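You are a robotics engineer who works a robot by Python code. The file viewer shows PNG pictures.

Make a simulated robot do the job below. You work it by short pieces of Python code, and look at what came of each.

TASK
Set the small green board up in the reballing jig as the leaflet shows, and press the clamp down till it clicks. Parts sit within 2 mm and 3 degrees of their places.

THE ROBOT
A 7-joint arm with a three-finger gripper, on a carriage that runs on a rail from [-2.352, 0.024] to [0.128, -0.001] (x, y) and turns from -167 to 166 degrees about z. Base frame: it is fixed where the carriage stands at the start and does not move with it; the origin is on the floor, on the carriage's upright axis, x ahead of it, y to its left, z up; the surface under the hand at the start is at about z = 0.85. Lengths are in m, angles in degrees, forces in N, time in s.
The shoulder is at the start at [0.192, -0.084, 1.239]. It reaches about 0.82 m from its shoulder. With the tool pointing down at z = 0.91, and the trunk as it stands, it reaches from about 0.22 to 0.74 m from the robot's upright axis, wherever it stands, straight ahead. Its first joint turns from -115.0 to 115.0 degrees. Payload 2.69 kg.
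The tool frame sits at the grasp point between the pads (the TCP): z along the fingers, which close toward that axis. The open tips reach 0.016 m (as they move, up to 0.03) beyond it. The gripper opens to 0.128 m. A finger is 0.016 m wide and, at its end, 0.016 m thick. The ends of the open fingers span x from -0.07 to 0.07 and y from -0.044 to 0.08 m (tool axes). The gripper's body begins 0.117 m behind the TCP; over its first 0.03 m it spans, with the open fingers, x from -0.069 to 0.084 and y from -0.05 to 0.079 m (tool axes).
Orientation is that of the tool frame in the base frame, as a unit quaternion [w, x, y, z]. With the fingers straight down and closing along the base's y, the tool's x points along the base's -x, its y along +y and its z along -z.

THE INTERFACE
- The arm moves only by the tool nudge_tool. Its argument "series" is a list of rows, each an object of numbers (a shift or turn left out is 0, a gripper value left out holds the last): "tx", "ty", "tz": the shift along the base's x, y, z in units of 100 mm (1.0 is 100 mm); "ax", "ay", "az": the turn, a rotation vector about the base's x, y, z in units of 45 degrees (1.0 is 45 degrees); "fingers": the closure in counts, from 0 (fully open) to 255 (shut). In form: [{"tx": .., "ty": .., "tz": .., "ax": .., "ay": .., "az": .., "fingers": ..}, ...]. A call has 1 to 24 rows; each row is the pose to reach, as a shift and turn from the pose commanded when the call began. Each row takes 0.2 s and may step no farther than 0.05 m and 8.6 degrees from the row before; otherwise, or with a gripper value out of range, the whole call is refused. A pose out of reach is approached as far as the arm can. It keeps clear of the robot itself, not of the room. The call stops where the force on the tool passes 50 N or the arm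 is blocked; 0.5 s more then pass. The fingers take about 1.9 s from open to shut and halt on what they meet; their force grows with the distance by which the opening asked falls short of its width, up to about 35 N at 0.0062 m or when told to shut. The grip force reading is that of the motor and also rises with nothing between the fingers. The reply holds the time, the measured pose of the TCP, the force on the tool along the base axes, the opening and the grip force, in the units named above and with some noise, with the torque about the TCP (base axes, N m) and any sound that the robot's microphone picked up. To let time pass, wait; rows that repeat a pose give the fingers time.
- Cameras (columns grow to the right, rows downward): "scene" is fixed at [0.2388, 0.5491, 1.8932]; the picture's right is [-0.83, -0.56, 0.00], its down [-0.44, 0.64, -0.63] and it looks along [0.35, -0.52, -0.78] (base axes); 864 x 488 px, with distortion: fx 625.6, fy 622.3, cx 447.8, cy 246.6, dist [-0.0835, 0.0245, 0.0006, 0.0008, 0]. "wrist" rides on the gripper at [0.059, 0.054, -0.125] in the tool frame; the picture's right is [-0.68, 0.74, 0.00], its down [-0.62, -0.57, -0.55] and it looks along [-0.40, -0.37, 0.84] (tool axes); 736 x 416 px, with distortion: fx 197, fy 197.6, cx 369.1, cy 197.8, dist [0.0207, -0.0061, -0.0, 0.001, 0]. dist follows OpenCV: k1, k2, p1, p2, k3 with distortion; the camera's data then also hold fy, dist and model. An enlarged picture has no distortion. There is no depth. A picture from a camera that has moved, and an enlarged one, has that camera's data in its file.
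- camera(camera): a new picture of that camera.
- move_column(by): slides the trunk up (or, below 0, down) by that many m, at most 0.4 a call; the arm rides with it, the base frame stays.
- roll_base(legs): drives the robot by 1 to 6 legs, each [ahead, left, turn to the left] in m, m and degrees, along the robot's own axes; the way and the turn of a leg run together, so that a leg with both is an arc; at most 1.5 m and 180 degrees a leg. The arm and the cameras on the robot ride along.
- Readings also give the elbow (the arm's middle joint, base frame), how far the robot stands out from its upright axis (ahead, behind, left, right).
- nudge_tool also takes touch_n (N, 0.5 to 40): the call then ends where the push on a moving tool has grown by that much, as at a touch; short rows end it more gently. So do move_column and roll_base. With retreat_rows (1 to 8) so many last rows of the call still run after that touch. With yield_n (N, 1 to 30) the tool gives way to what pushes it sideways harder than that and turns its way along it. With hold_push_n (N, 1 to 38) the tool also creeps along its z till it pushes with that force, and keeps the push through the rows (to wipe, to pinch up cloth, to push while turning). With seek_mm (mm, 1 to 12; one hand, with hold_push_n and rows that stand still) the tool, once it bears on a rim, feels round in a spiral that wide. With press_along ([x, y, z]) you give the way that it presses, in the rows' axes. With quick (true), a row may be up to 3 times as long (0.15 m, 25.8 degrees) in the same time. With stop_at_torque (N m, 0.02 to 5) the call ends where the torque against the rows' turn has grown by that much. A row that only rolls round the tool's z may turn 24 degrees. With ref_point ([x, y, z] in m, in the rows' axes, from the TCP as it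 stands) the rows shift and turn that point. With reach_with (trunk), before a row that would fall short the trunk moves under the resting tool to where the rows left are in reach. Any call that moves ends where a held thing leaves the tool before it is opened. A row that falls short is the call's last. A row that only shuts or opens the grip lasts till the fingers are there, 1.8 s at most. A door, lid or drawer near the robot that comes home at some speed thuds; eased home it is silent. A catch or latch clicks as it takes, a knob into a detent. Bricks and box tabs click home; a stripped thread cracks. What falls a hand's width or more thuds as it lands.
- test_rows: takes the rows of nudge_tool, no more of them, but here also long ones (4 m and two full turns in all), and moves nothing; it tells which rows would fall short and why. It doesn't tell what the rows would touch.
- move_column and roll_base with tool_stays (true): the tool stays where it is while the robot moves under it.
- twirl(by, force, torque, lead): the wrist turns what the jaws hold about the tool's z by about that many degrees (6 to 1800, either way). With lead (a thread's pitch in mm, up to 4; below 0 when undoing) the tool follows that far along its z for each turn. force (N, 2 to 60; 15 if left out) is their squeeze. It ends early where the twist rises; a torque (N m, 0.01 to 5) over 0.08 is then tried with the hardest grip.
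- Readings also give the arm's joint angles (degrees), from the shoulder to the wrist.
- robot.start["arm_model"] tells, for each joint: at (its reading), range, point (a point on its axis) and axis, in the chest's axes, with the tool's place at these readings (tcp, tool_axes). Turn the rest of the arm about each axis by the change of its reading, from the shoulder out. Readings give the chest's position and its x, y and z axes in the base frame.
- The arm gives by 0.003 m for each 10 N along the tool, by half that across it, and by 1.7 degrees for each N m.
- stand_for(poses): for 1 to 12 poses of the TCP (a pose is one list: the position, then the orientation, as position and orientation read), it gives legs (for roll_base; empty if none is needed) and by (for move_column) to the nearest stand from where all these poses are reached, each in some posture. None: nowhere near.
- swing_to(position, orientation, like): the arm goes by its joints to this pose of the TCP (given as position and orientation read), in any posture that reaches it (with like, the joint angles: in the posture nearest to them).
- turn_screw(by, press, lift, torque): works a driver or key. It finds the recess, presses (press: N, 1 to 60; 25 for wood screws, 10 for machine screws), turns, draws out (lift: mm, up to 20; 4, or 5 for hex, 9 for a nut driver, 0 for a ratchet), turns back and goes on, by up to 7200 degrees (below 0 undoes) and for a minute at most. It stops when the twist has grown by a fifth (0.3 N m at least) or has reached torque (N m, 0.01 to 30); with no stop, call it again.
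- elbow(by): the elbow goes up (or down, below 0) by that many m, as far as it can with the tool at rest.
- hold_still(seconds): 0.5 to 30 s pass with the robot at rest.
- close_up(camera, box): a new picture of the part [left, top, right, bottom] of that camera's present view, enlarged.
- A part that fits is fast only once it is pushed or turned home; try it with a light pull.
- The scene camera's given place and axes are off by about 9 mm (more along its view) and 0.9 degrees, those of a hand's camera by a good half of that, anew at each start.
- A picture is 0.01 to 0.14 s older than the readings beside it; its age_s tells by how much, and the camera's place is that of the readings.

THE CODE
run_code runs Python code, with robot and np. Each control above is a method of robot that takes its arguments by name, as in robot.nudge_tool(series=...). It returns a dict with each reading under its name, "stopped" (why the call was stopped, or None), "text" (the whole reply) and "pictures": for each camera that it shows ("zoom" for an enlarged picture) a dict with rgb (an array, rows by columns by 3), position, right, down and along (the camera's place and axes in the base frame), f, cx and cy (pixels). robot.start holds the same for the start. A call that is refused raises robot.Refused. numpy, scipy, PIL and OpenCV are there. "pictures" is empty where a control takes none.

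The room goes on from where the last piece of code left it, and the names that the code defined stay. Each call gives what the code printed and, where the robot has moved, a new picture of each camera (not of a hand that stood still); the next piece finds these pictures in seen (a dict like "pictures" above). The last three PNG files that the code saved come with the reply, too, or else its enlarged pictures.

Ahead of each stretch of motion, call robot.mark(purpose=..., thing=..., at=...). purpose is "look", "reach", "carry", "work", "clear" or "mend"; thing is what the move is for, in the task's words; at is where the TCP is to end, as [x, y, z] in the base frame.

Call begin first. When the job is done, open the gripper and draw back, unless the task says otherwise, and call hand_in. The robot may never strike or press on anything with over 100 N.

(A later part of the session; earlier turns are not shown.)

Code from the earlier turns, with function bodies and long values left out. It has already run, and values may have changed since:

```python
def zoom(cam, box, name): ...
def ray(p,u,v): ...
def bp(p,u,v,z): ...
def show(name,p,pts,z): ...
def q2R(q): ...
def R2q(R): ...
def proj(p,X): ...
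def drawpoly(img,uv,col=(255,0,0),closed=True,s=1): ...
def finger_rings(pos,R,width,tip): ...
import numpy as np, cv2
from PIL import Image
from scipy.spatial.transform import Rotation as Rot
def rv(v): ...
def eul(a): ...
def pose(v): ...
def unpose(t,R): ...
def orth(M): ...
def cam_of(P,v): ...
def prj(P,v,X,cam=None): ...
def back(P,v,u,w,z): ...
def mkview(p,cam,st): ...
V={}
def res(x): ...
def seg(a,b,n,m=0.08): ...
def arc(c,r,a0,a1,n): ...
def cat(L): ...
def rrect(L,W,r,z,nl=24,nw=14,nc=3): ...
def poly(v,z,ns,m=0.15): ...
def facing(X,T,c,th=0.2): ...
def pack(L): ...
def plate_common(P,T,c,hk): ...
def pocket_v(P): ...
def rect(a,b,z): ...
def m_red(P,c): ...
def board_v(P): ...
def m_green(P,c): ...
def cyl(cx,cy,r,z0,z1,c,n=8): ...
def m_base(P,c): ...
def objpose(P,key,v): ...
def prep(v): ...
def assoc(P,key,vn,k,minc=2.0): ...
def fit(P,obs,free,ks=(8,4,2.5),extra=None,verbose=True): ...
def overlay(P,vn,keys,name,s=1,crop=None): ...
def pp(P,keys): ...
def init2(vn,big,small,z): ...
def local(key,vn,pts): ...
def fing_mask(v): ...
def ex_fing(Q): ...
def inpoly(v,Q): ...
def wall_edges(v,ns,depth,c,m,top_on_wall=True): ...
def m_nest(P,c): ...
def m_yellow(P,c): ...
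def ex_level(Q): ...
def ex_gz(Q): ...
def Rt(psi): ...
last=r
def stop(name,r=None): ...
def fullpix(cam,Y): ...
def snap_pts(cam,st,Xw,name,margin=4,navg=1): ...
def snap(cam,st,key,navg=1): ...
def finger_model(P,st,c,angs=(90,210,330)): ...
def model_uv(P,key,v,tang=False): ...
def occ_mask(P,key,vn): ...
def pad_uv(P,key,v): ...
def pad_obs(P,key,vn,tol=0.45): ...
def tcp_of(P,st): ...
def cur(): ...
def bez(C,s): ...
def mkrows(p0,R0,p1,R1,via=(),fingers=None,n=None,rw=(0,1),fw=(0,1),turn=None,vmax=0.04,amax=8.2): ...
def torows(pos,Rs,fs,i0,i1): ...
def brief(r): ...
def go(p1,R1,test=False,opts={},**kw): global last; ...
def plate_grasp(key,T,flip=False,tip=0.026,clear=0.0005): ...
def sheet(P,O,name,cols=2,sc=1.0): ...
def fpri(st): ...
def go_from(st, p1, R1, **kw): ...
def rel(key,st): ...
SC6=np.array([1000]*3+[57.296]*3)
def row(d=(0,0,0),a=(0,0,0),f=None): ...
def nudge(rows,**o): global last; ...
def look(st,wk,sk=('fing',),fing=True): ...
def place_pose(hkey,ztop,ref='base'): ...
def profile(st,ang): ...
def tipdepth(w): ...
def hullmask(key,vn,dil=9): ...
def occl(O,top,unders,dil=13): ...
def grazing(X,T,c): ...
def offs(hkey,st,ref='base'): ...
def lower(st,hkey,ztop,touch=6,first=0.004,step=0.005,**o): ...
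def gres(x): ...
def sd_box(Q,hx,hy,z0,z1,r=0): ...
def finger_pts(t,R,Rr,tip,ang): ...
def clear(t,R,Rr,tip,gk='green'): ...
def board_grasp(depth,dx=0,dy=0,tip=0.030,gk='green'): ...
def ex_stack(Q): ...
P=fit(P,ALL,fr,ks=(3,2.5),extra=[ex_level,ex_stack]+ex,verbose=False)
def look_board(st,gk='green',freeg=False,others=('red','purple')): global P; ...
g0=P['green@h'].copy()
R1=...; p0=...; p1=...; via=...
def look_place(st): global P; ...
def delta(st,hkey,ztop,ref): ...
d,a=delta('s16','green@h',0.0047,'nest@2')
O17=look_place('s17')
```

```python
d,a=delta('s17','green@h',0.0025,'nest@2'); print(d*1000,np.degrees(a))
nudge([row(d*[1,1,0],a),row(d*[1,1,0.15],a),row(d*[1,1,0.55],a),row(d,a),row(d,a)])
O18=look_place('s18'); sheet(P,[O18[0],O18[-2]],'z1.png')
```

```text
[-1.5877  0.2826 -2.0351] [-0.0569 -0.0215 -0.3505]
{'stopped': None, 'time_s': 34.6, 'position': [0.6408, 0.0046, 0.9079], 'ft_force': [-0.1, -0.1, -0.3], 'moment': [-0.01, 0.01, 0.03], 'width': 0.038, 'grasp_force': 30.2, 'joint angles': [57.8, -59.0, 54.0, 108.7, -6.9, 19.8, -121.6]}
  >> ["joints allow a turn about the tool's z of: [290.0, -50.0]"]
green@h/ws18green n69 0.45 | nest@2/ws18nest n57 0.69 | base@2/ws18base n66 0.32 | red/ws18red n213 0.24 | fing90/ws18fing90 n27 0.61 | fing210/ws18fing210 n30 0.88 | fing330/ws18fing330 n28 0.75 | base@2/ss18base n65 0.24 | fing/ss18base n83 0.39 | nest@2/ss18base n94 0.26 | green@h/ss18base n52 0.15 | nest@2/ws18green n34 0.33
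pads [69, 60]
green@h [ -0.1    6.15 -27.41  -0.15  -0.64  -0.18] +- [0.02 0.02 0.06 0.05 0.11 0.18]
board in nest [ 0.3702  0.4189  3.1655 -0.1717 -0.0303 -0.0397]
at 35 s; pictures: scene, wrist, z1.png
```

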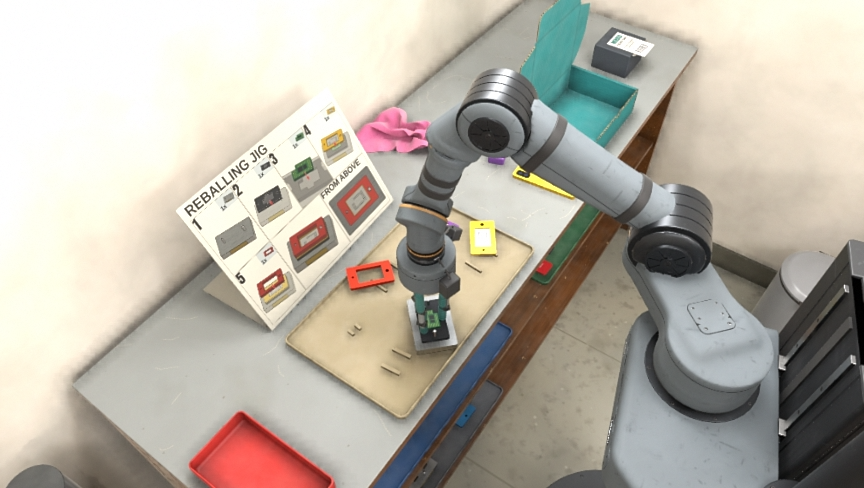

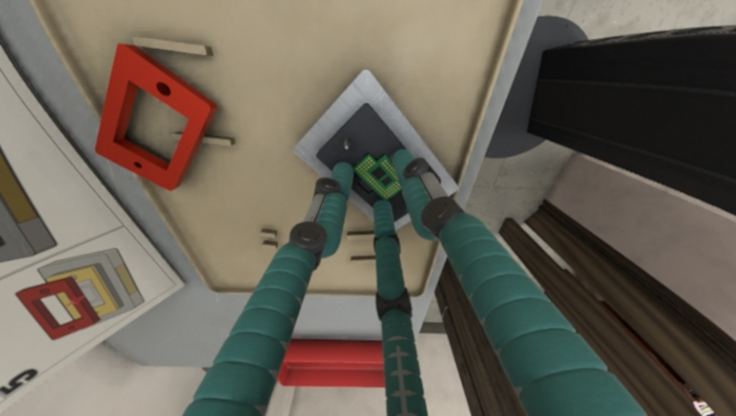

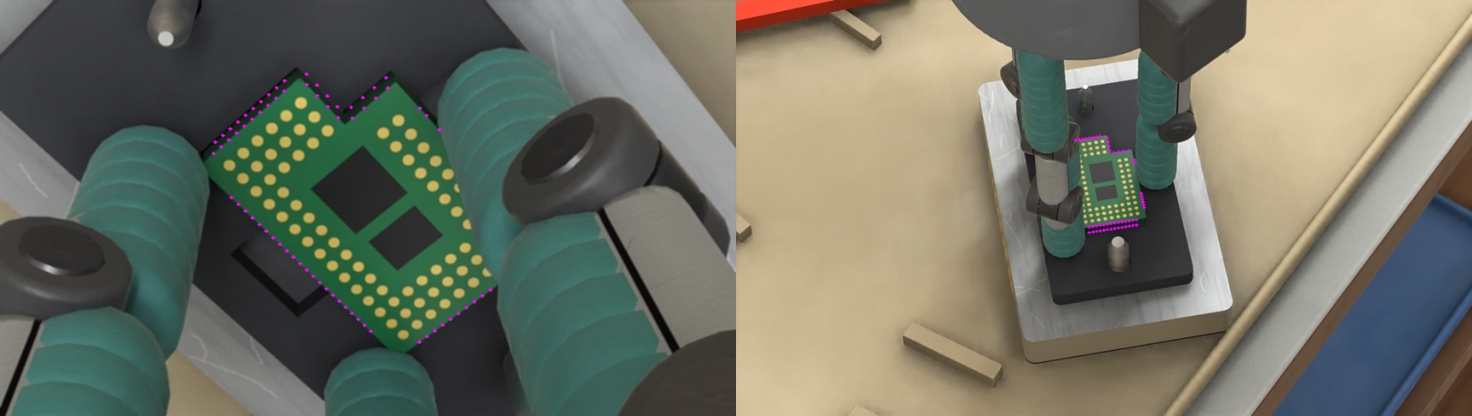

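```python
d,a=delta('s18','green@h',0.0021,'nest@2'); print(d*1000,np.degrees(a))
nudge([row(d*[.5,.5,0.6]),row(d*[.5,.5,1]),row(d*[.5,.5,1])])
O19=look_place('s19'); sheet(P,[O19[0],O19[-2]],'z1.png')
```

```text
[ 0.5472  0.0676 -1.0702] [-0.0494  0.0069  0.1717]
{'stopped': None, 'time_s': 35.3, 'position': [0.6406, 0.0046, 0.9075], 'ft_force': [0.9, -0.7, 3.5], 'moment': [0.07, 0.01, 0.01], 'width': 0.038, 'grasp_force': 30.8, 'joint angles': [57.8, -58.9, 54.1, 108.6, -6.6, 19.8, -121.9]}
  >> ["joints allow a turn about the tool's z of: [290.0, -50.0]"]
green@h/ws19green n64 0.48 | nest@2/ws19nest n60 0.60 | base@2/ws19base n66 0.25 | red/ws19red n213 0.21 | fing90/ws19fing90 n27 0.72 | fing210/ws19fing210 n30 0.86 | fing330/ws19fing330 n28 0.74 | base@2/ss19base n64 0.22 | fing/ss19base n79 0.55 | nest@2/ss19base n95 0.24 | green@h/ss19base n52 0.11 | nest@2/ws19green n31 0.46
pads [68, 60]
green@h [ -0.11   6.16 -27.39  -0.15  -0.63  -0.16] +- [0.02 0.02 0.06 0.05 0.11 0.18]
board in nest [ 0.5031  0.4904  2.7222 -0.1927 -0.075  -0.0684]
at 35 s; pictures: scene, wrist, z1.png
```

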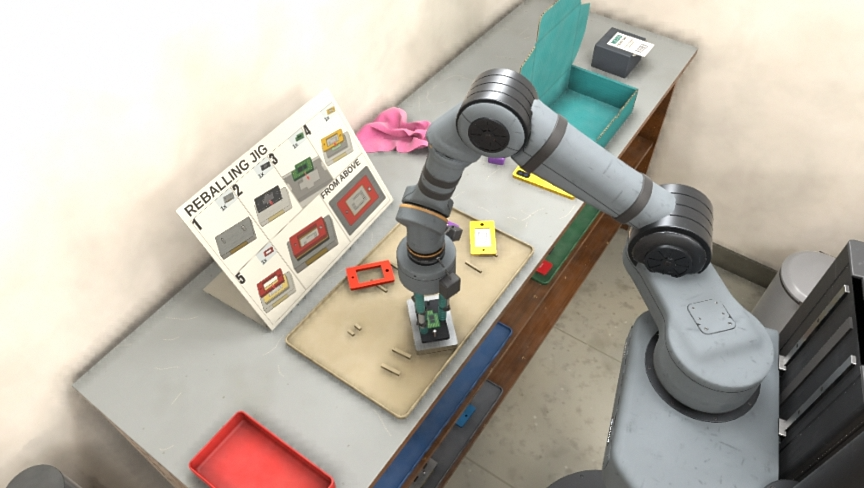

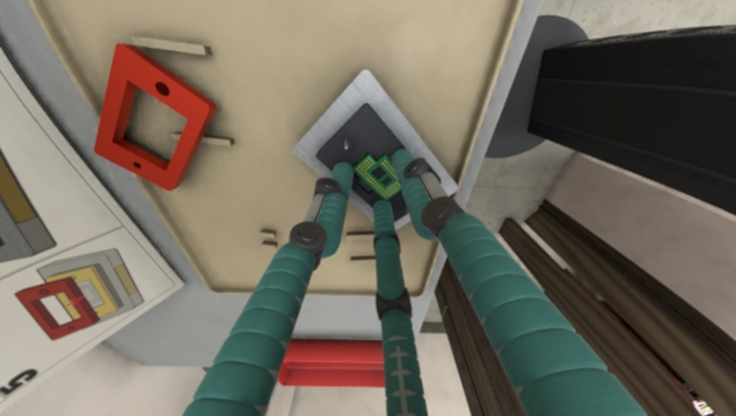

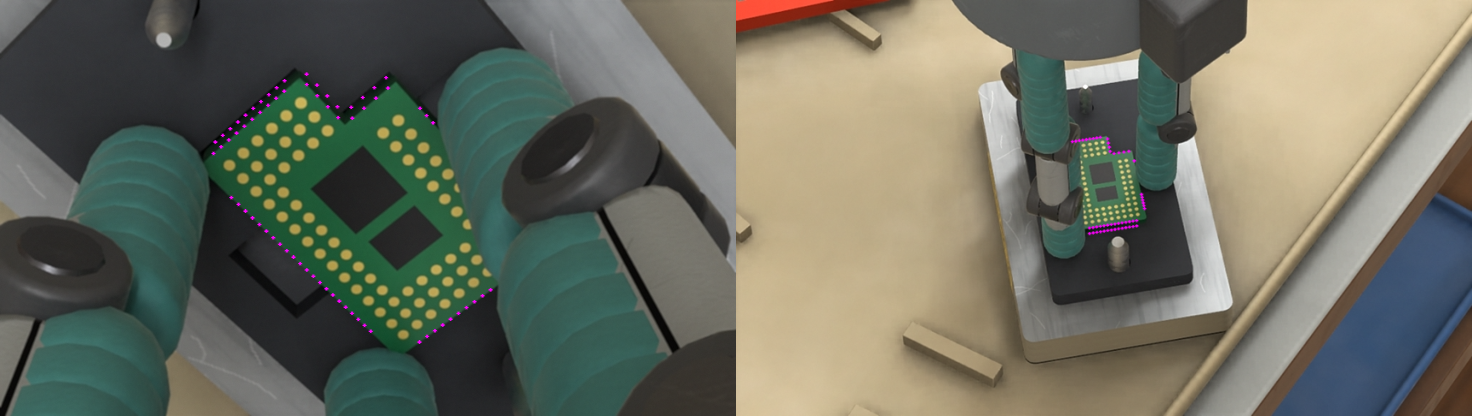

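```python
robot.mark(purpose='clear',thing='small green board',at=[float(x) for x in tcp_of(P,'s19')[0]+[0,0,0.04]])
nudge([row((0,0,0.0005),f=166),row((0,0,0.0005),f=166)])
P['green@2']=P['nest@2'].copy()
O20=look('s20',['green@2','nest@2','base@2','red'],sk=('base@2',)); sv=O20[-1][1]; O20+=[('fing',sv),('nest@2',sv),('green@2',sv)]
occl(O20,'green@2',['nest@2'],9); occl(O20,'nest@2',['base@2'],9)
P=fit(P,[o for o in O20 if o[0]!='green@2'],['e_s20','f_s20'],ks=(12,8,4,2.5),verbose=False)
for i in range(3):
    ex=[pad_obs(P,'green@2',v) for k,v in O20 if k=='green@2']; P=fit(P,[],['green@2'],ks=(2.5,),extra=ex,verbose=False)
print([e.n for e in ex],[np.round(1.48*np.median(abs(r))*0.7,2) for r in fit.stats])
def relp(a,b):
    t,R=pose(P[a]); tb,Rb=pose(P[b]); return unpose(Rb.T@(t-tb),Rb.T@R)*SC6
print(relp('green@2','nest@2'))
Image.fromarray(V[O20[0][1]]['rgb']).save('z1.png'); Image.fromarray(V[sv]['rgb']).save('z2.png')
```

```text
{'stopped': None, 'time_s': 36.1, 'position': [0.6406, 0.0045, 0.9074], 'ft_force': [0.2, -1.1, 2.9], 'moment': [0.04, 0.05, 0.02], 'width': 0.0452, 'grasp_force': 0.0, 'joint angles': [57.9, -59.0, 54.1, 108.7, -6.2, 19.7, -122.3]}
  >> ["joints allow a turn about the tool's z of: [290.0, -50.0]"]
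[77, 68] [np.float64(0.15), np.float64(0.08)]
[-0.1182  0.3118  1.7361  1.1461 -3.4406  2.7079]
at 36 s; pictures: scene, wrist, z1.png, z2.png
```

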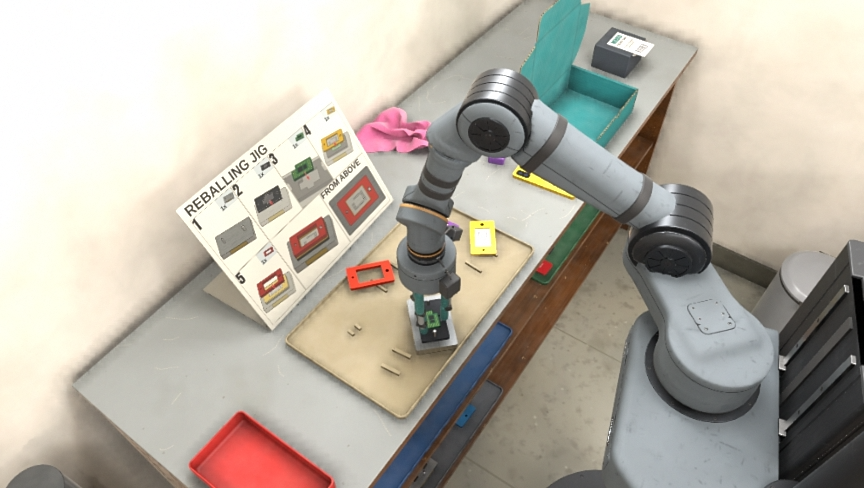

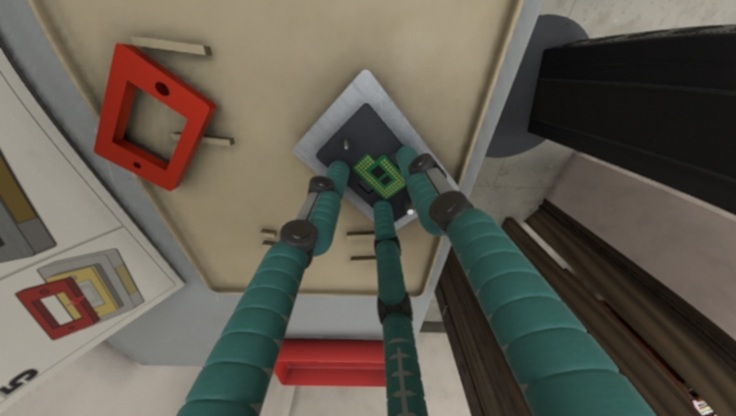

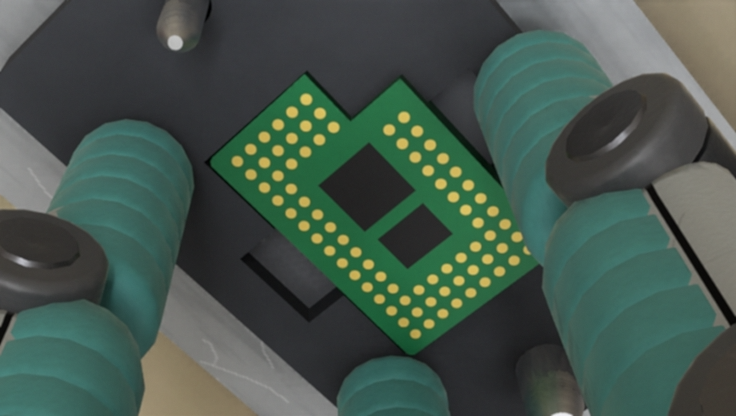

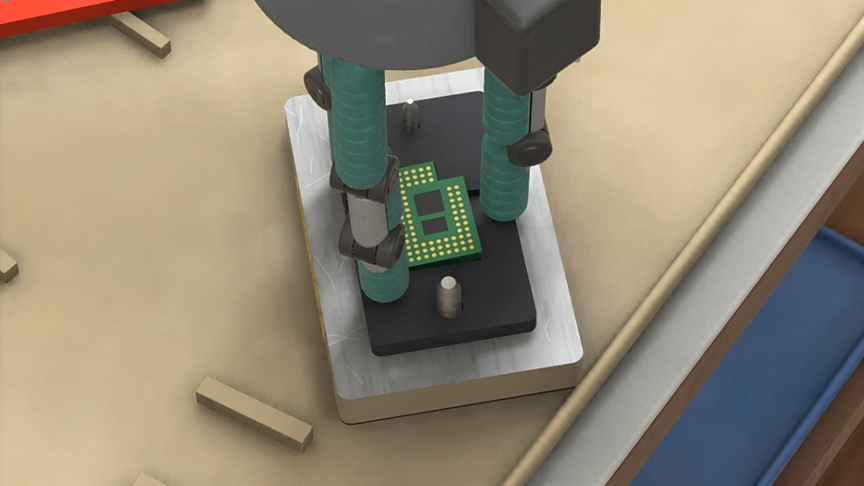

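```python
def look_seat(st,gk,nk,bk,g0,n0,b0,O=None):
    global P
    P[gk]=P[g0].copy(); P[nk]=P[n0].copy(); P[bk]=P[b0].copy()
    O=look(st,[gk,nk,bk,'red'],sk=()); O+=snap('scene',st,bk,navg=3); sv=O[-1][1]; O+=[('fing',sv),(nk,sv),(gk,sv),(nk,O[0][1])]
    P=fit(P,[o for o in O if o[0] not in(gk,nk)],['e_'+st,'f_'+st],ks=(12,8,4),verbose=False)
    occl(O,gk,[nk],9); occl(O,nk,[bk],9)
    def exs(Q): return np.r_[Q[bk][4:6]/np.radians(0.03),Q[nk][4:6]/np.radians(0.03),(Q[bk][2]-Q['base'][2])/0.00003,(Q[nk][2]-Q['nest@2'][2])/0.00003]
    for i in range(3):
        ex=[pad_obs(P,gk,v) for k,v in O if k==gk]
        P=fit(P,[o for o in O if o[0]!=gk],['e_'+st,'f_'+st,gk,nk,bk],ks=(3 if i<2 else 2,),extra=[exs]+ex,verbose=i==2)
    print([e.n for e in ex],[np.round(1.48*np.median(abs(r))*0.7,2) for r in fit.stats[-2:]])
    print('board in nest',relp(gk,nk)); print('nest on base',relp(nk,bk)); print('base moved',relp(bk,'base'))
    return O
O21=look_seat('s21','green@3','nest@3','base@3','green@2','nest@2','base@2')
t_,R_=tcp_of(P,'s21'); tn,Rn=pose(P['nest@3'])
for a in (90,210,330):
    c=np.array([P['f_s21'][0]*np.cos(np.radians(a)),P['f_s21'][0]*np.sin(np.radians(a)),P['f_s21'][1]]); print(a,Rn.T@(t_+R_@c-tn)*1000)
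im=V['ss21base']['rgb'][140:310,340:560]; Image.fromarray((255*(cv2.resize(im,None,fx=5,fy=5,interpolation=cv2.INTER_CUBIC)/255)**0.55).astype(np.uint8)).save('z1.png')
```

```text
nest@3/ws21nest n59 0.42 | base@3/ws21base n66 0.14 | red/ws21red n214 0.21 | fing90/ws21fing90 n28 0.79 | fing210/ws21fing210 n21 0.91 | fing330/ws21fing330 n28 0.78 | base@3/ss21base n63 0.14 | fing/ss21base n69 0.71 | nest@3/ss21base n93 0.27 | nest@3/ws21green n41 0.39
[77, 67] [np.float64(0.14), np.float64(0.09)]
board in nest [-0.1738  0.3614  1.668   1.2142 -3.4841  2.673 ]
nest on base [ 0.2459  0.1831  6.8839  0.0049 -0.003   0.0006]
base moved [ 0.1307 -0.0903 -0.0057  0.0119  0.0003 -0.0167]
90 [ 0.5092 24.5354  0.0352]
210 [ 26.6809 -20.7931  -0.1812]
330 [-25.6594 -20.795    0.2364]
at 36 s; pictures: z1.png
```

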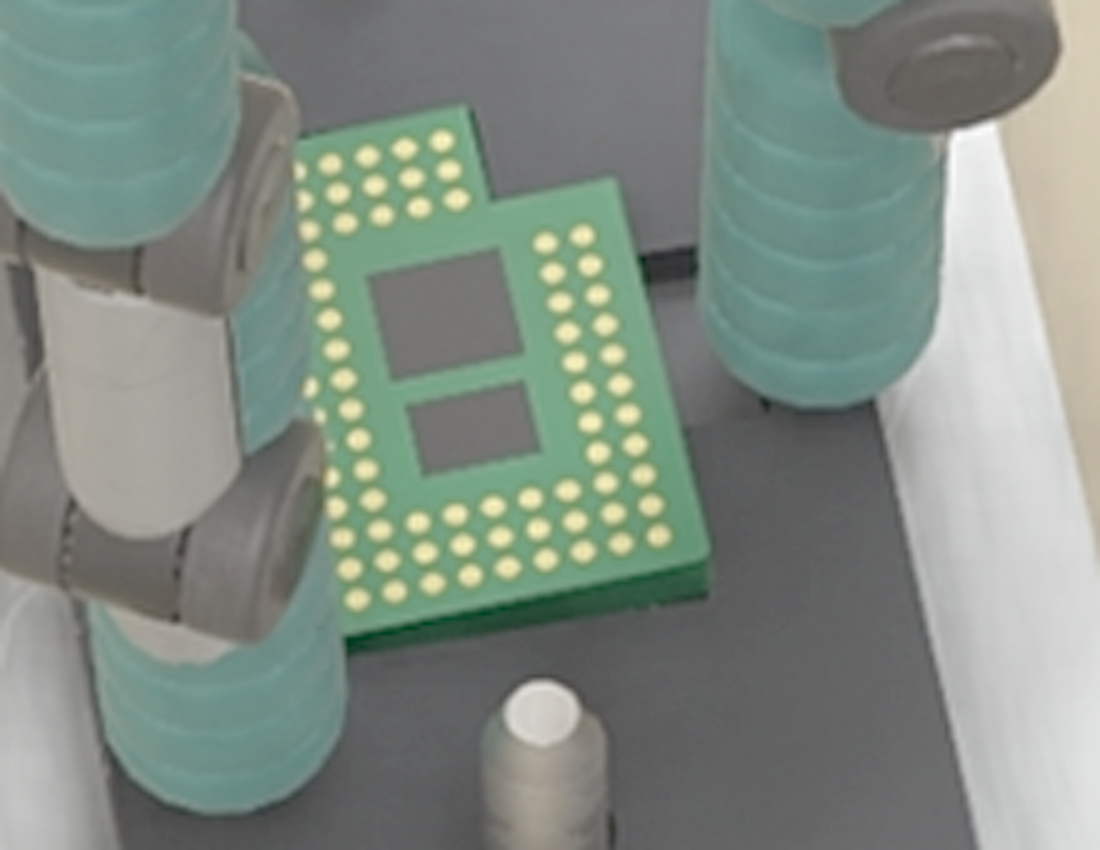

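```python
Ln=lambda x,y,z: Rn@np.array([x,y,z])/1000
robot.mark(purpose='mend',thing='small green board',at=[float(x) for x in t_+Ln(11,-4,1)])
nudge([row(Ln(1,0,1.9)),row(Ln(7,-0.5,1.9)),row(Ln(11,-1,1.9))])
O22=look_seat('s22','green@4','nest@4','base@4','green@3','nest@3','base@3')
def tips(st,ref):
    t_,R_=tcp_of(P,st); tn,Rn=pose(P[ref]); f=P['f_'+st]
    return {a:(Rn.T@(t_+R_@np.array([f[0]*np.cos(np.radians(a)),f[0]*np.sin(np.radians(a)),f[1]])-tn)*1000).round(2) for a in (90,210,330)}
tp=tips('s22','nest@4'); print(tp)
if relp('green@4','nest@4')[2]>0.6 and 0.4<min(v[2] for v in tp.values()) and tp[90][2]<2.0:
    dy=20.5-tp[90][1]
    nudge([row(Ln(0,dy*k,0)) for k in (0.3,0.55,0.75,0.9,1.0)]+[row(Ln(0,dy+1.2,0.3)),row(Ln(0,dy+2.5,0.6))],touch_n=2.5,retreat_rows=2)
    O23=look_seat('s23','green@5','nest@5','base@5','green@4','nest@4','base@4'); print(tips('s23','nest@5'))
    Image.fromarray(V['ws23green']['rgb']).save('z1.png'); Image.fromarray(V['ss23base']['rgb']).save('z2.png')
```

```text
{'stopped': None, 'time_s': 37.1, 'position': [0.633, 0.0131, 0.9079], 'ft_force': [-0.3, 0.0, -0.4], 'moment': [0.02, 0.0, 0.0], 'width': 0.0452, 'grasp_force': 0.1, 'joint angles': [57.7, -60.5, 53.3, 110.3, -6.5, 18.7, -119.8]}
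  >> ["joints allow a turn about the tool's z of: [290.0, -50.0]"]
nest@4/ws22nest n76 0.25 | base@4/ws22base n68 0.15 | red/ws22red n214 0.19 | fing90/ws22fing90 n28 0.85 | fing210/ws22fing210 n30 0.60 | fing330/ws22fing330 n28 0.76 | base@4/ss22base n55 0.12 | fing/ss22base n79 0.65 | nest@4/ss22base n94 0.36 | nest@4/ws22green n49 0.33
[79, 66] [np.float64(0.15), np.float64(0.08)]
board in nest [ 0.0855 -0.1175 -0.1495  0.3648 -0.0022 -0.1264]
nest on base [ 0.3316  0.1843  6.8824  0.0429 -0.0096 -0.0006]
base moved [ 0.0965 -0.0821 -0.0034  0.0084  0.0043 -0.0177]
{90: array([11.8 , 23.97,  2.01]), 210: array([ 38.27, -21.79,   1.71]), 330: array([-14.59, -21.83,   2.2 ])}
at 37 s; pictures: scene, wrist, 292_zoom.png, 293_zoom.png, 294_zoom.png
```

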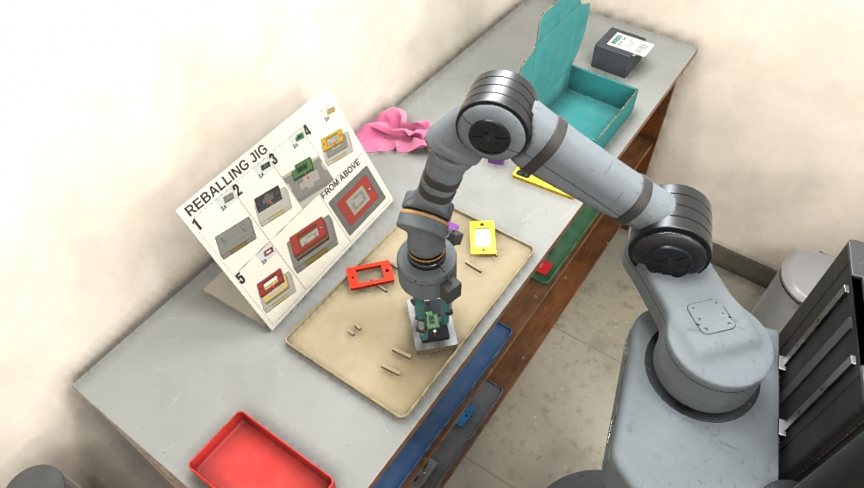

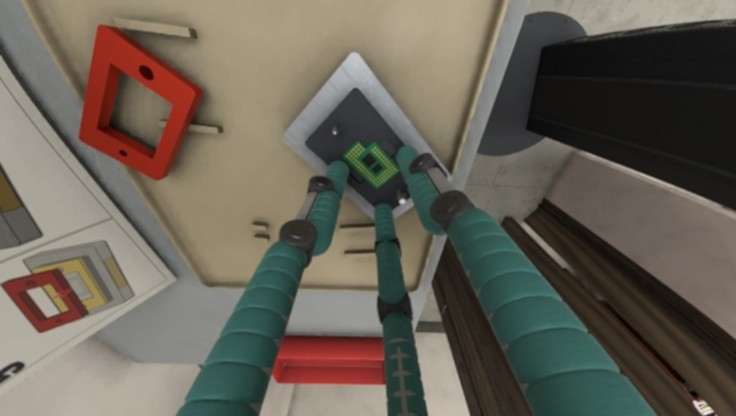

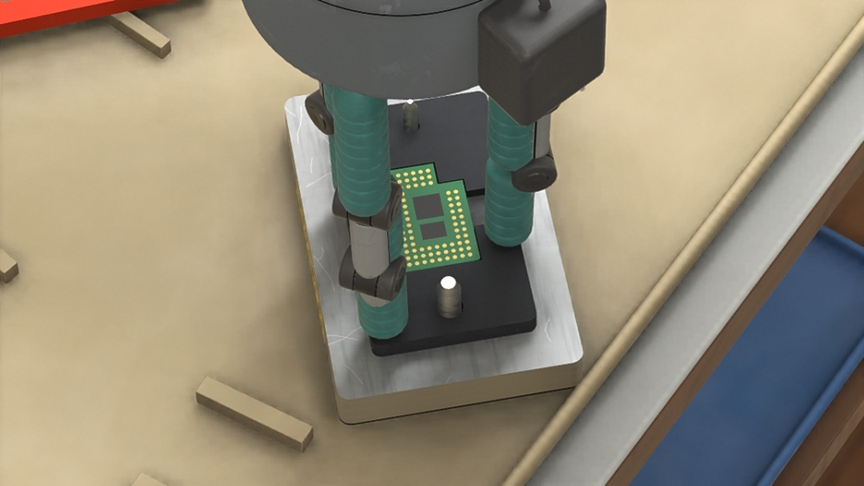

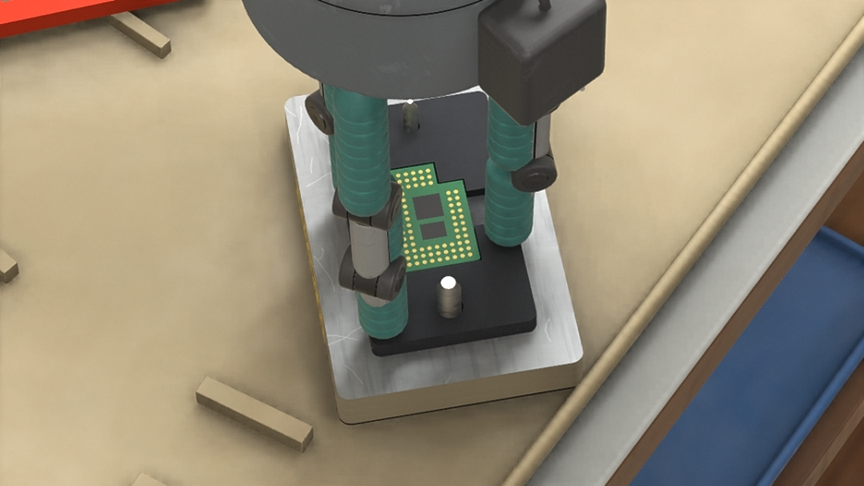

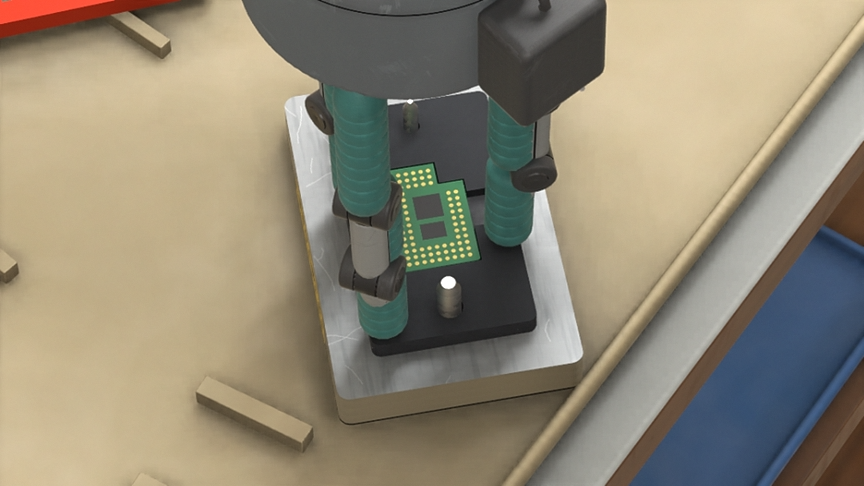

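```python
pg,Rg=plate_grasp('yellow',0.004,flip=True,tip=0.0279,clear=0.0002); p0=tcp_of(P,'s22')[0]
ph=pg+[0,0,0.012]; kw=dict(via=[p0+[0,0,0.05],p0+[0,-0.03,0.075],ph+[0,0.01,0.07]],rw=(0.2,0.9),fingers=72,fw=(0.2,0.8),vmax=0.036)
go(ph,Rg,test=True,**kw)
robot.mark(purpose='reach',thing='yellow stencil',at=[float(x) for x in pg])
go_from('s22',ph,Rg,**kw)
O24=look('s24',['yellow','purple','base@4','red'],sk=('yellow',)); O24+=[('fing',O24[-1][1])]
P=fit(P,O24,['e_s24','f_s24'],ks=(12,8,4,2.5)); pp(P,['e_s24','f_s24']); print(pg,tcp_of(P,'s24')[0], rel('yellow','s24')*SC6)
On=snap('scene','s24','base@4')
sheet(P,[O24[0],O24[-2]],'z1.png'); Image.fromarray(V[On[0][1]]['rgb']).save('z2.png')
```

```text
11 every row is in reach
{'stopped': None, 'time_s': 39.8, 'position': [0.6805, -0.2369, 0.9008], 'ft_force': [0.9, 0.2, 0.9], 'moment': [0.0, 0.01, 0.0], 'width': 0.0916, 'grasp_force': 0.0, 'joint angles': [66.5, -35.3, 61.9, 87.3, -13.6, 35.6, -145.4]}
  >> ["joints allow a turn about the tool's z of: [320.0, -20.0]"]
rows 11 err mm [0.86 0.14 0.59] deg [-0.1   0.06 -0.05]
yellow/ws24yellow n148 0.22 | purple/ws24purple n146 0.18 | base@4/ws24base n129 0.41 | red/ws24red n190 0.23 | fing90/ws24fing90 n30 1.04 | fing210/ws24fing210 n30 0.38 | fing330/ws24fing330 n29 0.72 | yellow/ss24yellow n151 0.74 | fing/ss24yellow n77 0.94
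e_s24 [-0.04  0.52 -0.56  0.06  0.13 -0.01] +- [0.03 0.03 0.06 0.01 0.01 0.01]
f_s24 [53.7  25.76] +- [0.02 0.06]
[ 0.6807 -0.2363  0.8895] [ 0.681  -0.2361  0.9006] [   0.2075   11.6403  -35.3175 -179.8769   -0.1069    0.1443]
at 40 s; pictures: scene, wrist, z1.png, z2.png
```

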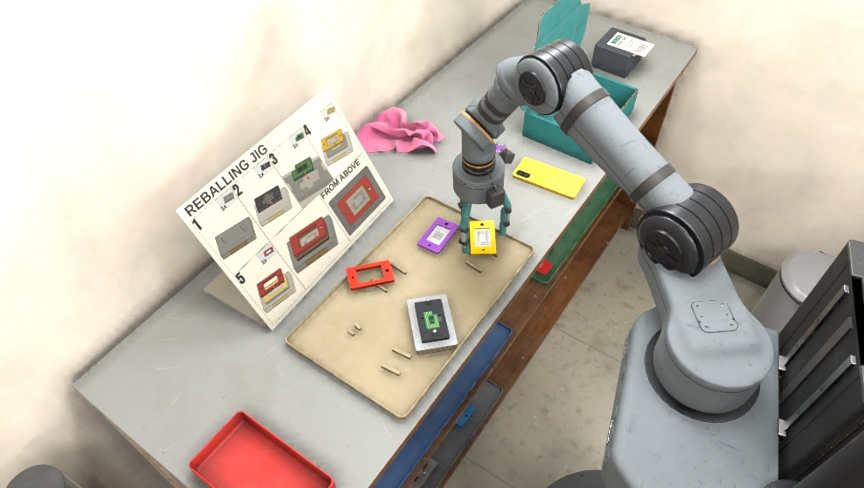

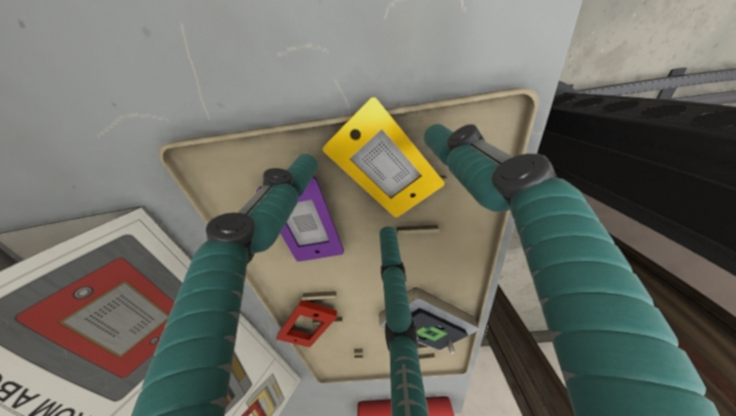

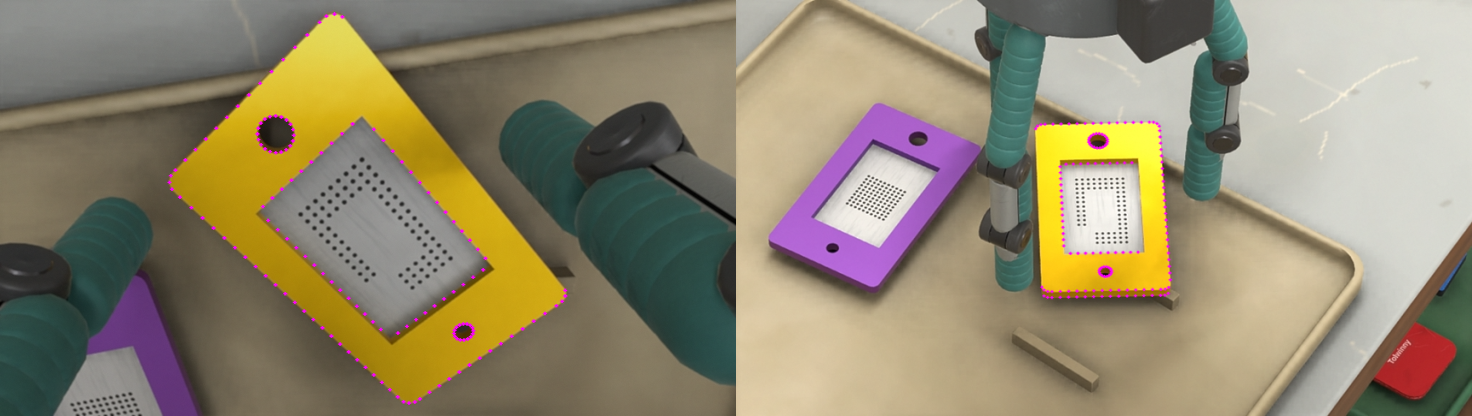

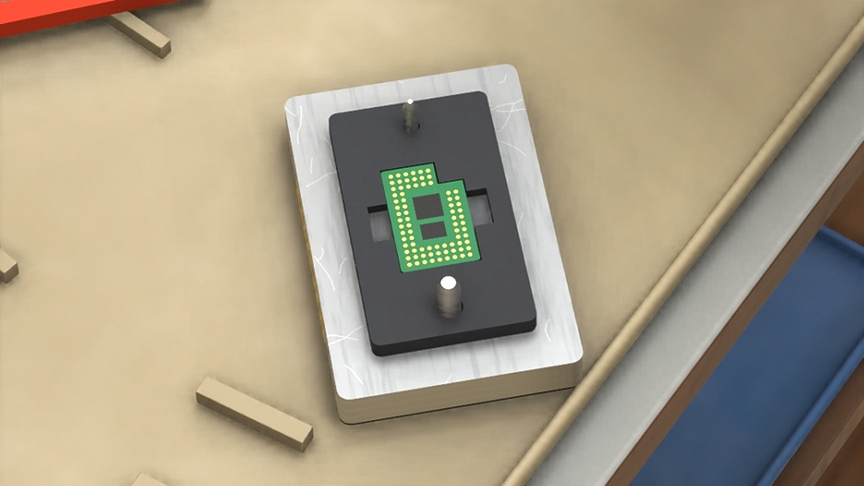

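```python
Oy=[o for o in O24 if o[0][:4] in('yell','fing')]+[('yellow','zC')]
P=fit(P,Oy,['e_s24','f_s24','yellow'],ks=(3,2.5)); pp(P,['yellow','f_s24']); print(rel('yellow','s24')*SC6)
pg,Rg=plate_grasp('yellow',0.004,flip=True,tip=0.0279,clear=0.0002); d=pg-tcp_of(P,'s24')[0]; print(d*1000)
nudge([row(d*0.35,f=74),row(d*0.8,f=79),row(d,f=85),row(d,f=93),row(d,f=100),row(d,f=125),row(d,f=125)])
P['yellow@h']=np.array([0,0.0116,-0.0241,np.pi,0,0])
O25=look('s25',['yellow@h','purple','red'],sk=('yellow@h',)); O25+=[('fing',O25[-1][1])]
P=fit(P,O25,['e_s25','f_s25','yellow@h'],ks=(12,8,4,2.5)); pp(P,['f_s25','yellow@h'])
sheet(P,[O25[0],O25[-2]],'z1.png')
```

```text
yellow/ws24yellow n148 0.17 | fing90/ws24fing90 n28 0.93 | fing210/ws24fing210 n30 0.39 | fing330/ws24fing330 n29 0.54 | yellow/ss24yellow n151 0.34 | fing/ss24yellow n77 0.41 | yellow/zC n151 0.43
yellow [ 670.63 -243.33  866.06  -55.86   -1.65   -1.52] +- [0.17 0.32 0.42 0.06 0.07 0.16]
f_s24 [53.67 25.71] +- [0.02 0.06]
[   0.1763   11.6405  -35.1566 -179.8819   -0.0302    0.0052]
[ -0.171   -0.2356 -11.0538]
{'stopped': None, 'time_s': 42.3, 'position': [0.6832, -0.2353, 0.8902], 'ft_force': [-0.5, -0.9, 0.8], 'moment': [-0.05, 0.03, 0.02], 'width': 0.0766, 'grasp_force': 34.9, 'joint angles': [66.1, -34.9, 63.8, 86.2, -13.6, 34.7, -144.8]}
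  >> ['mean force: [-0.41, -0.01, 0.28]', "joints allow a turn about the tool's z of: [320.0, -20.0]"]
yellow@h/ws25yellow n137 0.23 | purple/ws25purple n137 0.22 | red/ws25red n190 0.26 | fing90/ws25fing90 n27 0.96 | fing210/ws25fing210 n27 0.60 | fing330/ws25fing330 n25 1.48 | yellow@h/ss25yellow n140 0.21 | fing/ss25yellow n84 0.48
f_s25 [45.79 28.03] +- [0.03 0.07]
yellow@h [ -0.26  11.47 -24.41 180.     0.08   0.29] +- [0.03 0.04 0.08 0.06 0.08 0.19]
at 42 s; pictures: scene, wrist, z1.png
```

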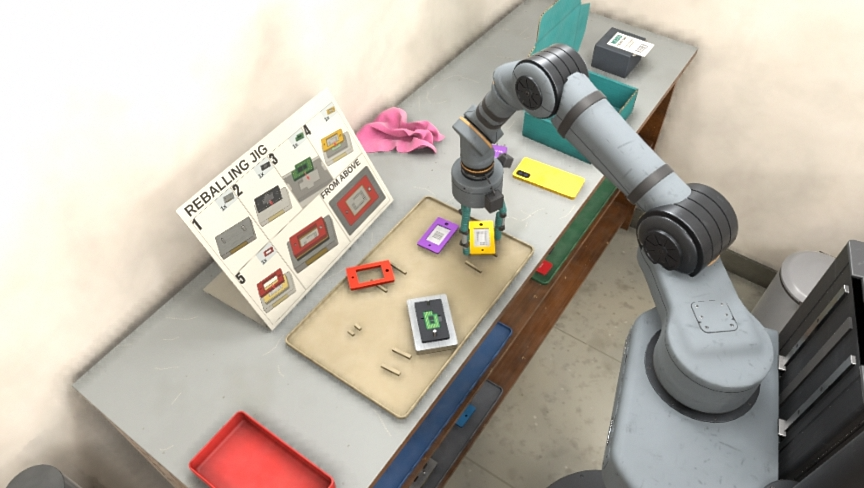

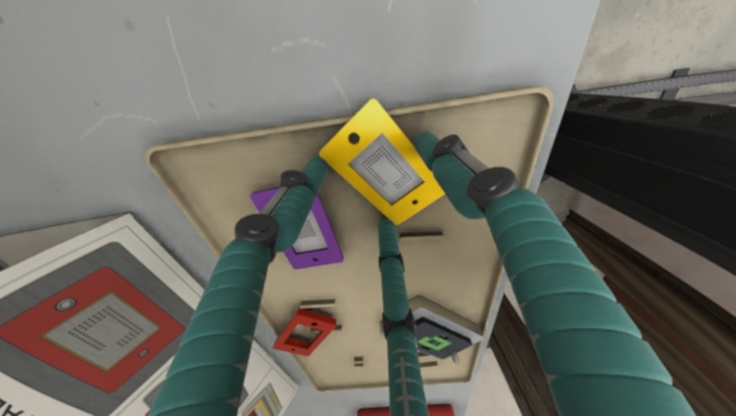

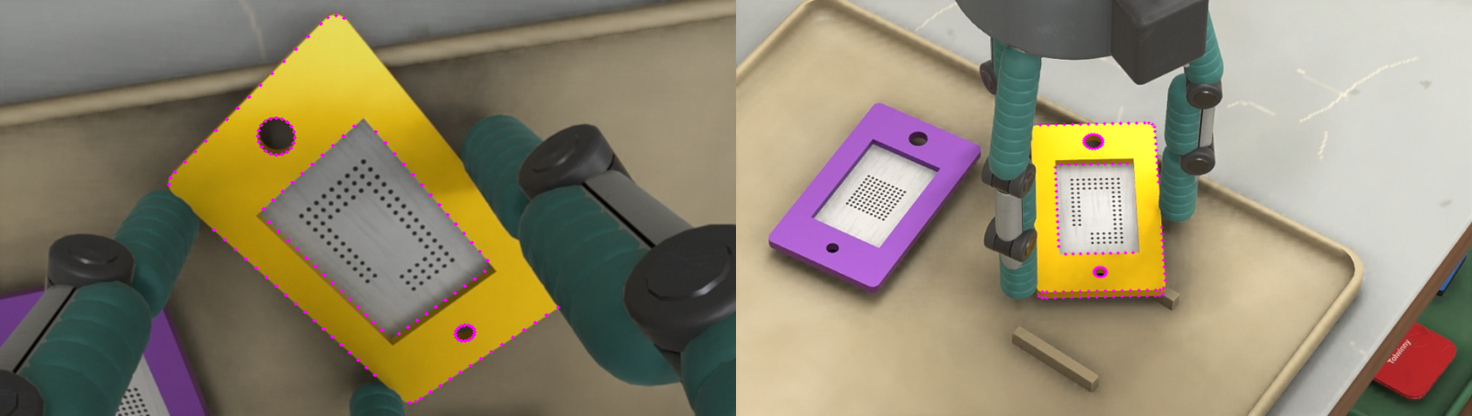

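```python
p1,R1=place_pose('yellow@h',0.004+0.021+0.005,'base@4'); p0=tcp_of(P,'s25')[0]
kw=dict(via=[p0+[0,0,0.05],p0+[-0.01,0.04,0.05],p1+[0,-0.01,0.04]],rw=(0.03,0.98),turn=-1,n=24)
go(p1,R1,test=True,**kw)
robot.mark(purpose='carry',thing='yellow stencil',at=[float(x) for x in place_pose('yellow@h',0.011,'base@4')[0]])
go_from('s25',p1,R1,**kw)
def look_over(st,hk,under,others=('red','purple')):
    global P
    O=look(st,[hk,'base@4']+list(under)+list(others),sk=('base@4',)); sv=O[-1][1]; O+=[(hk,sv),('fing',sv)]+[(u,sv) for u in under]
    for ks in ((12,8,4),(3,2.5)):
        for k,v in O: V[v].pop('mask_'+k,None)
        occl(O,hk,['base@4']+list(under)+list(others),13 if ks[0]>5 else 7)
        for u in under: occl(O,u,['base@4'],9)
        P=fit(P,O,['e_'+st,'f_'+st]+([hk] if ks[0]<5 else []),ks=ks,verbose=ks[0]<5)
    pp(P,[hk]); print('on base',offs(hk,st,'base@4'))
    sheet(P,[O[0],O[1],(hk,sv),('base@4',sv)],'z1.png'); return O
if not last['stopped']: O26=look_over('s26','yellow@h',['nest@4'])
```

```text
24 every row is in reach
{'stopped': None, 'time_s': 47.6, 'position': [0.628, -0.0097, 0.9239], 'ft_force': [0.5, 0.5, -0.3], 'moment': [-0.01, -0.01, -0.05], 'width': 0.0766, 'grasp_force': 35.0, 'joint angles': [51.6, -48.5, 48.3, 118.3, -2.0, 15.4, 51.3]}
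  >> ["joints allow a turn about the tool's z of: [120.0, -220.0]"]
rows 24 err mm [-0.51  0.44 -1.2 ] deg [0.21 0.2  0.31]
yellow@h/ws26yellow n137 0.24 | base@4/ws26base n35 0.28 | nest@4/ws26nest n17 2.24 | red/ws26red n130 0.20 | purple/ws26purple n212 0.11 | fing90/ws26fing90 n28 0.90 | fing210/ws26fing210 n29 0.39 | fing330/ws26fing330 n27 1.05 | base@4/ss26base n57 0.26 | yellow@h/ss26base n155 0.25 | fing/ss26base n89 0.37 | nest@4/ss26base n42 0.27
yellow@h [ -0.43  11.6  -24.06 180.01  -0.02   0.11] +- [0.05 0.04 0.12 0.06 0.08 0.2 ]
on base [ 0.416   2.1207 30.0913  0.357  -0.3213 -0.1954]
at 48 s; pictures: scene, wrist, z1.png
```

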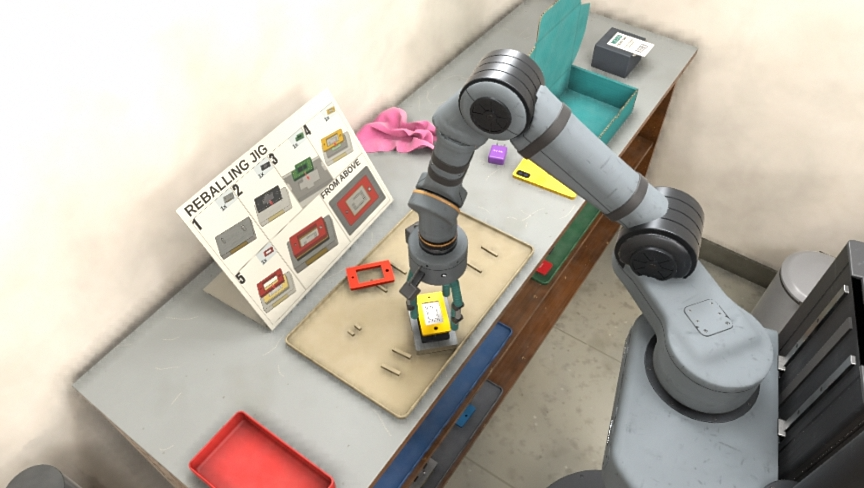

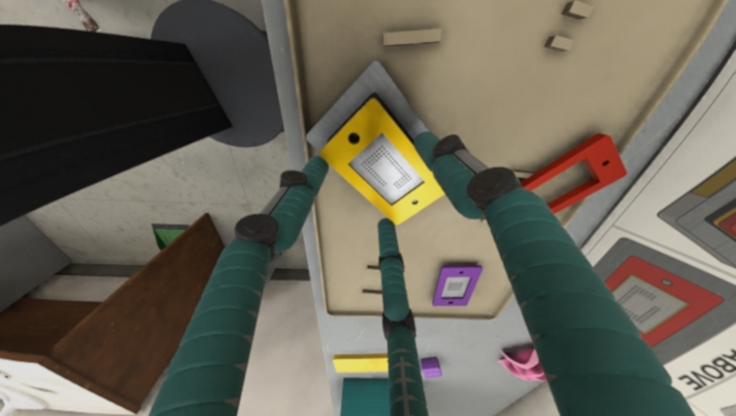

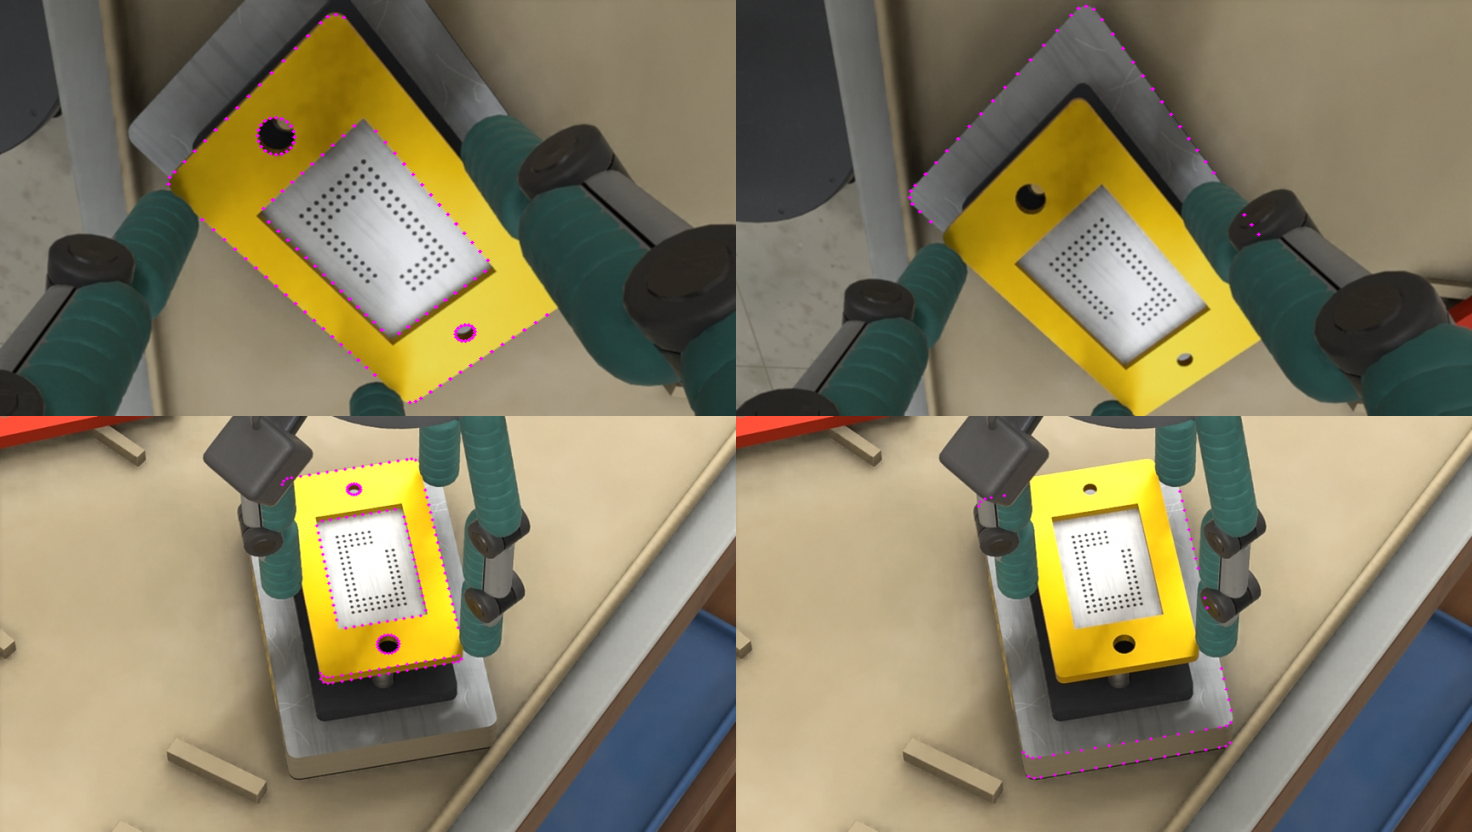

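```python
def lower(st,hkey,ztop,touch=6,first=0.003,step=0.004,gain=0.85,**o):
    d,a=delta(st,hkey,ztop,'base@4'); d[:2]*=gain; a*=gain
    zs=[-first/2,-first]+list(np.linspace(-first,d[2],int(np.ceil((-d[2]-first)/step))+1)[1:])
    print('d',d*1000,np.degrees(a)); return nudge([row((d[0],d[1],z),a) for z in zs],touch_n=touch,**o)
lower('s26','yellow@h',0.0104)
O27=look_over('s27','yellow@h',['nest@4'])
```

```text
d [  1.4567   1.1853 -19.6486] [-0.3108 -0.0744 -0.303 ]
{'stopped': None, 'time_s': 49.3, 'position': [0.6286, -0.0086, 0.9054], 'ft_force': [-2.4, 0.4, 1.3], 'moment': [0.01, 0.07, 0.0], 'width': 0.0766, 'grasp_force': 35.1, 'joint angles': [50.8, -47.9, 52.0, 116.9, -2.9, 12.7, 54.2]}
  >> ["joints allow a turn about the tool's z of: [120.0, -230.0]"]
yellow@h/ws27yellow n135 0.25 | base@4/ws27base n56 0.34 | nest@4/ws27nest n0 0.00 | red/ws27red n126 0.30 | purple/ws27purple n212 0.17 | fing90/ws27fing90 n27 0.75 | fing210/ws27fing210 n29 0.35 | fing330/ws27fing330 n25 1.30 | base@4/ss27base n59 0.32 | yellow@h/ss27base n138 0.28 | fing/ss27base n89 0.53 | nest@4/ss27base n18 0.24
yellow@h [ -0.4   11.54 -24.15 179.87  -0.02   0.25] +- [0.05 0.04 0.12 0.07 0.09 0.2 ]
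on base [-0.2317 -0.0381 11.0005 -0.1368  0.0346  0.0837]
at 49 s; pictures: scene, wrist, z1.png
```

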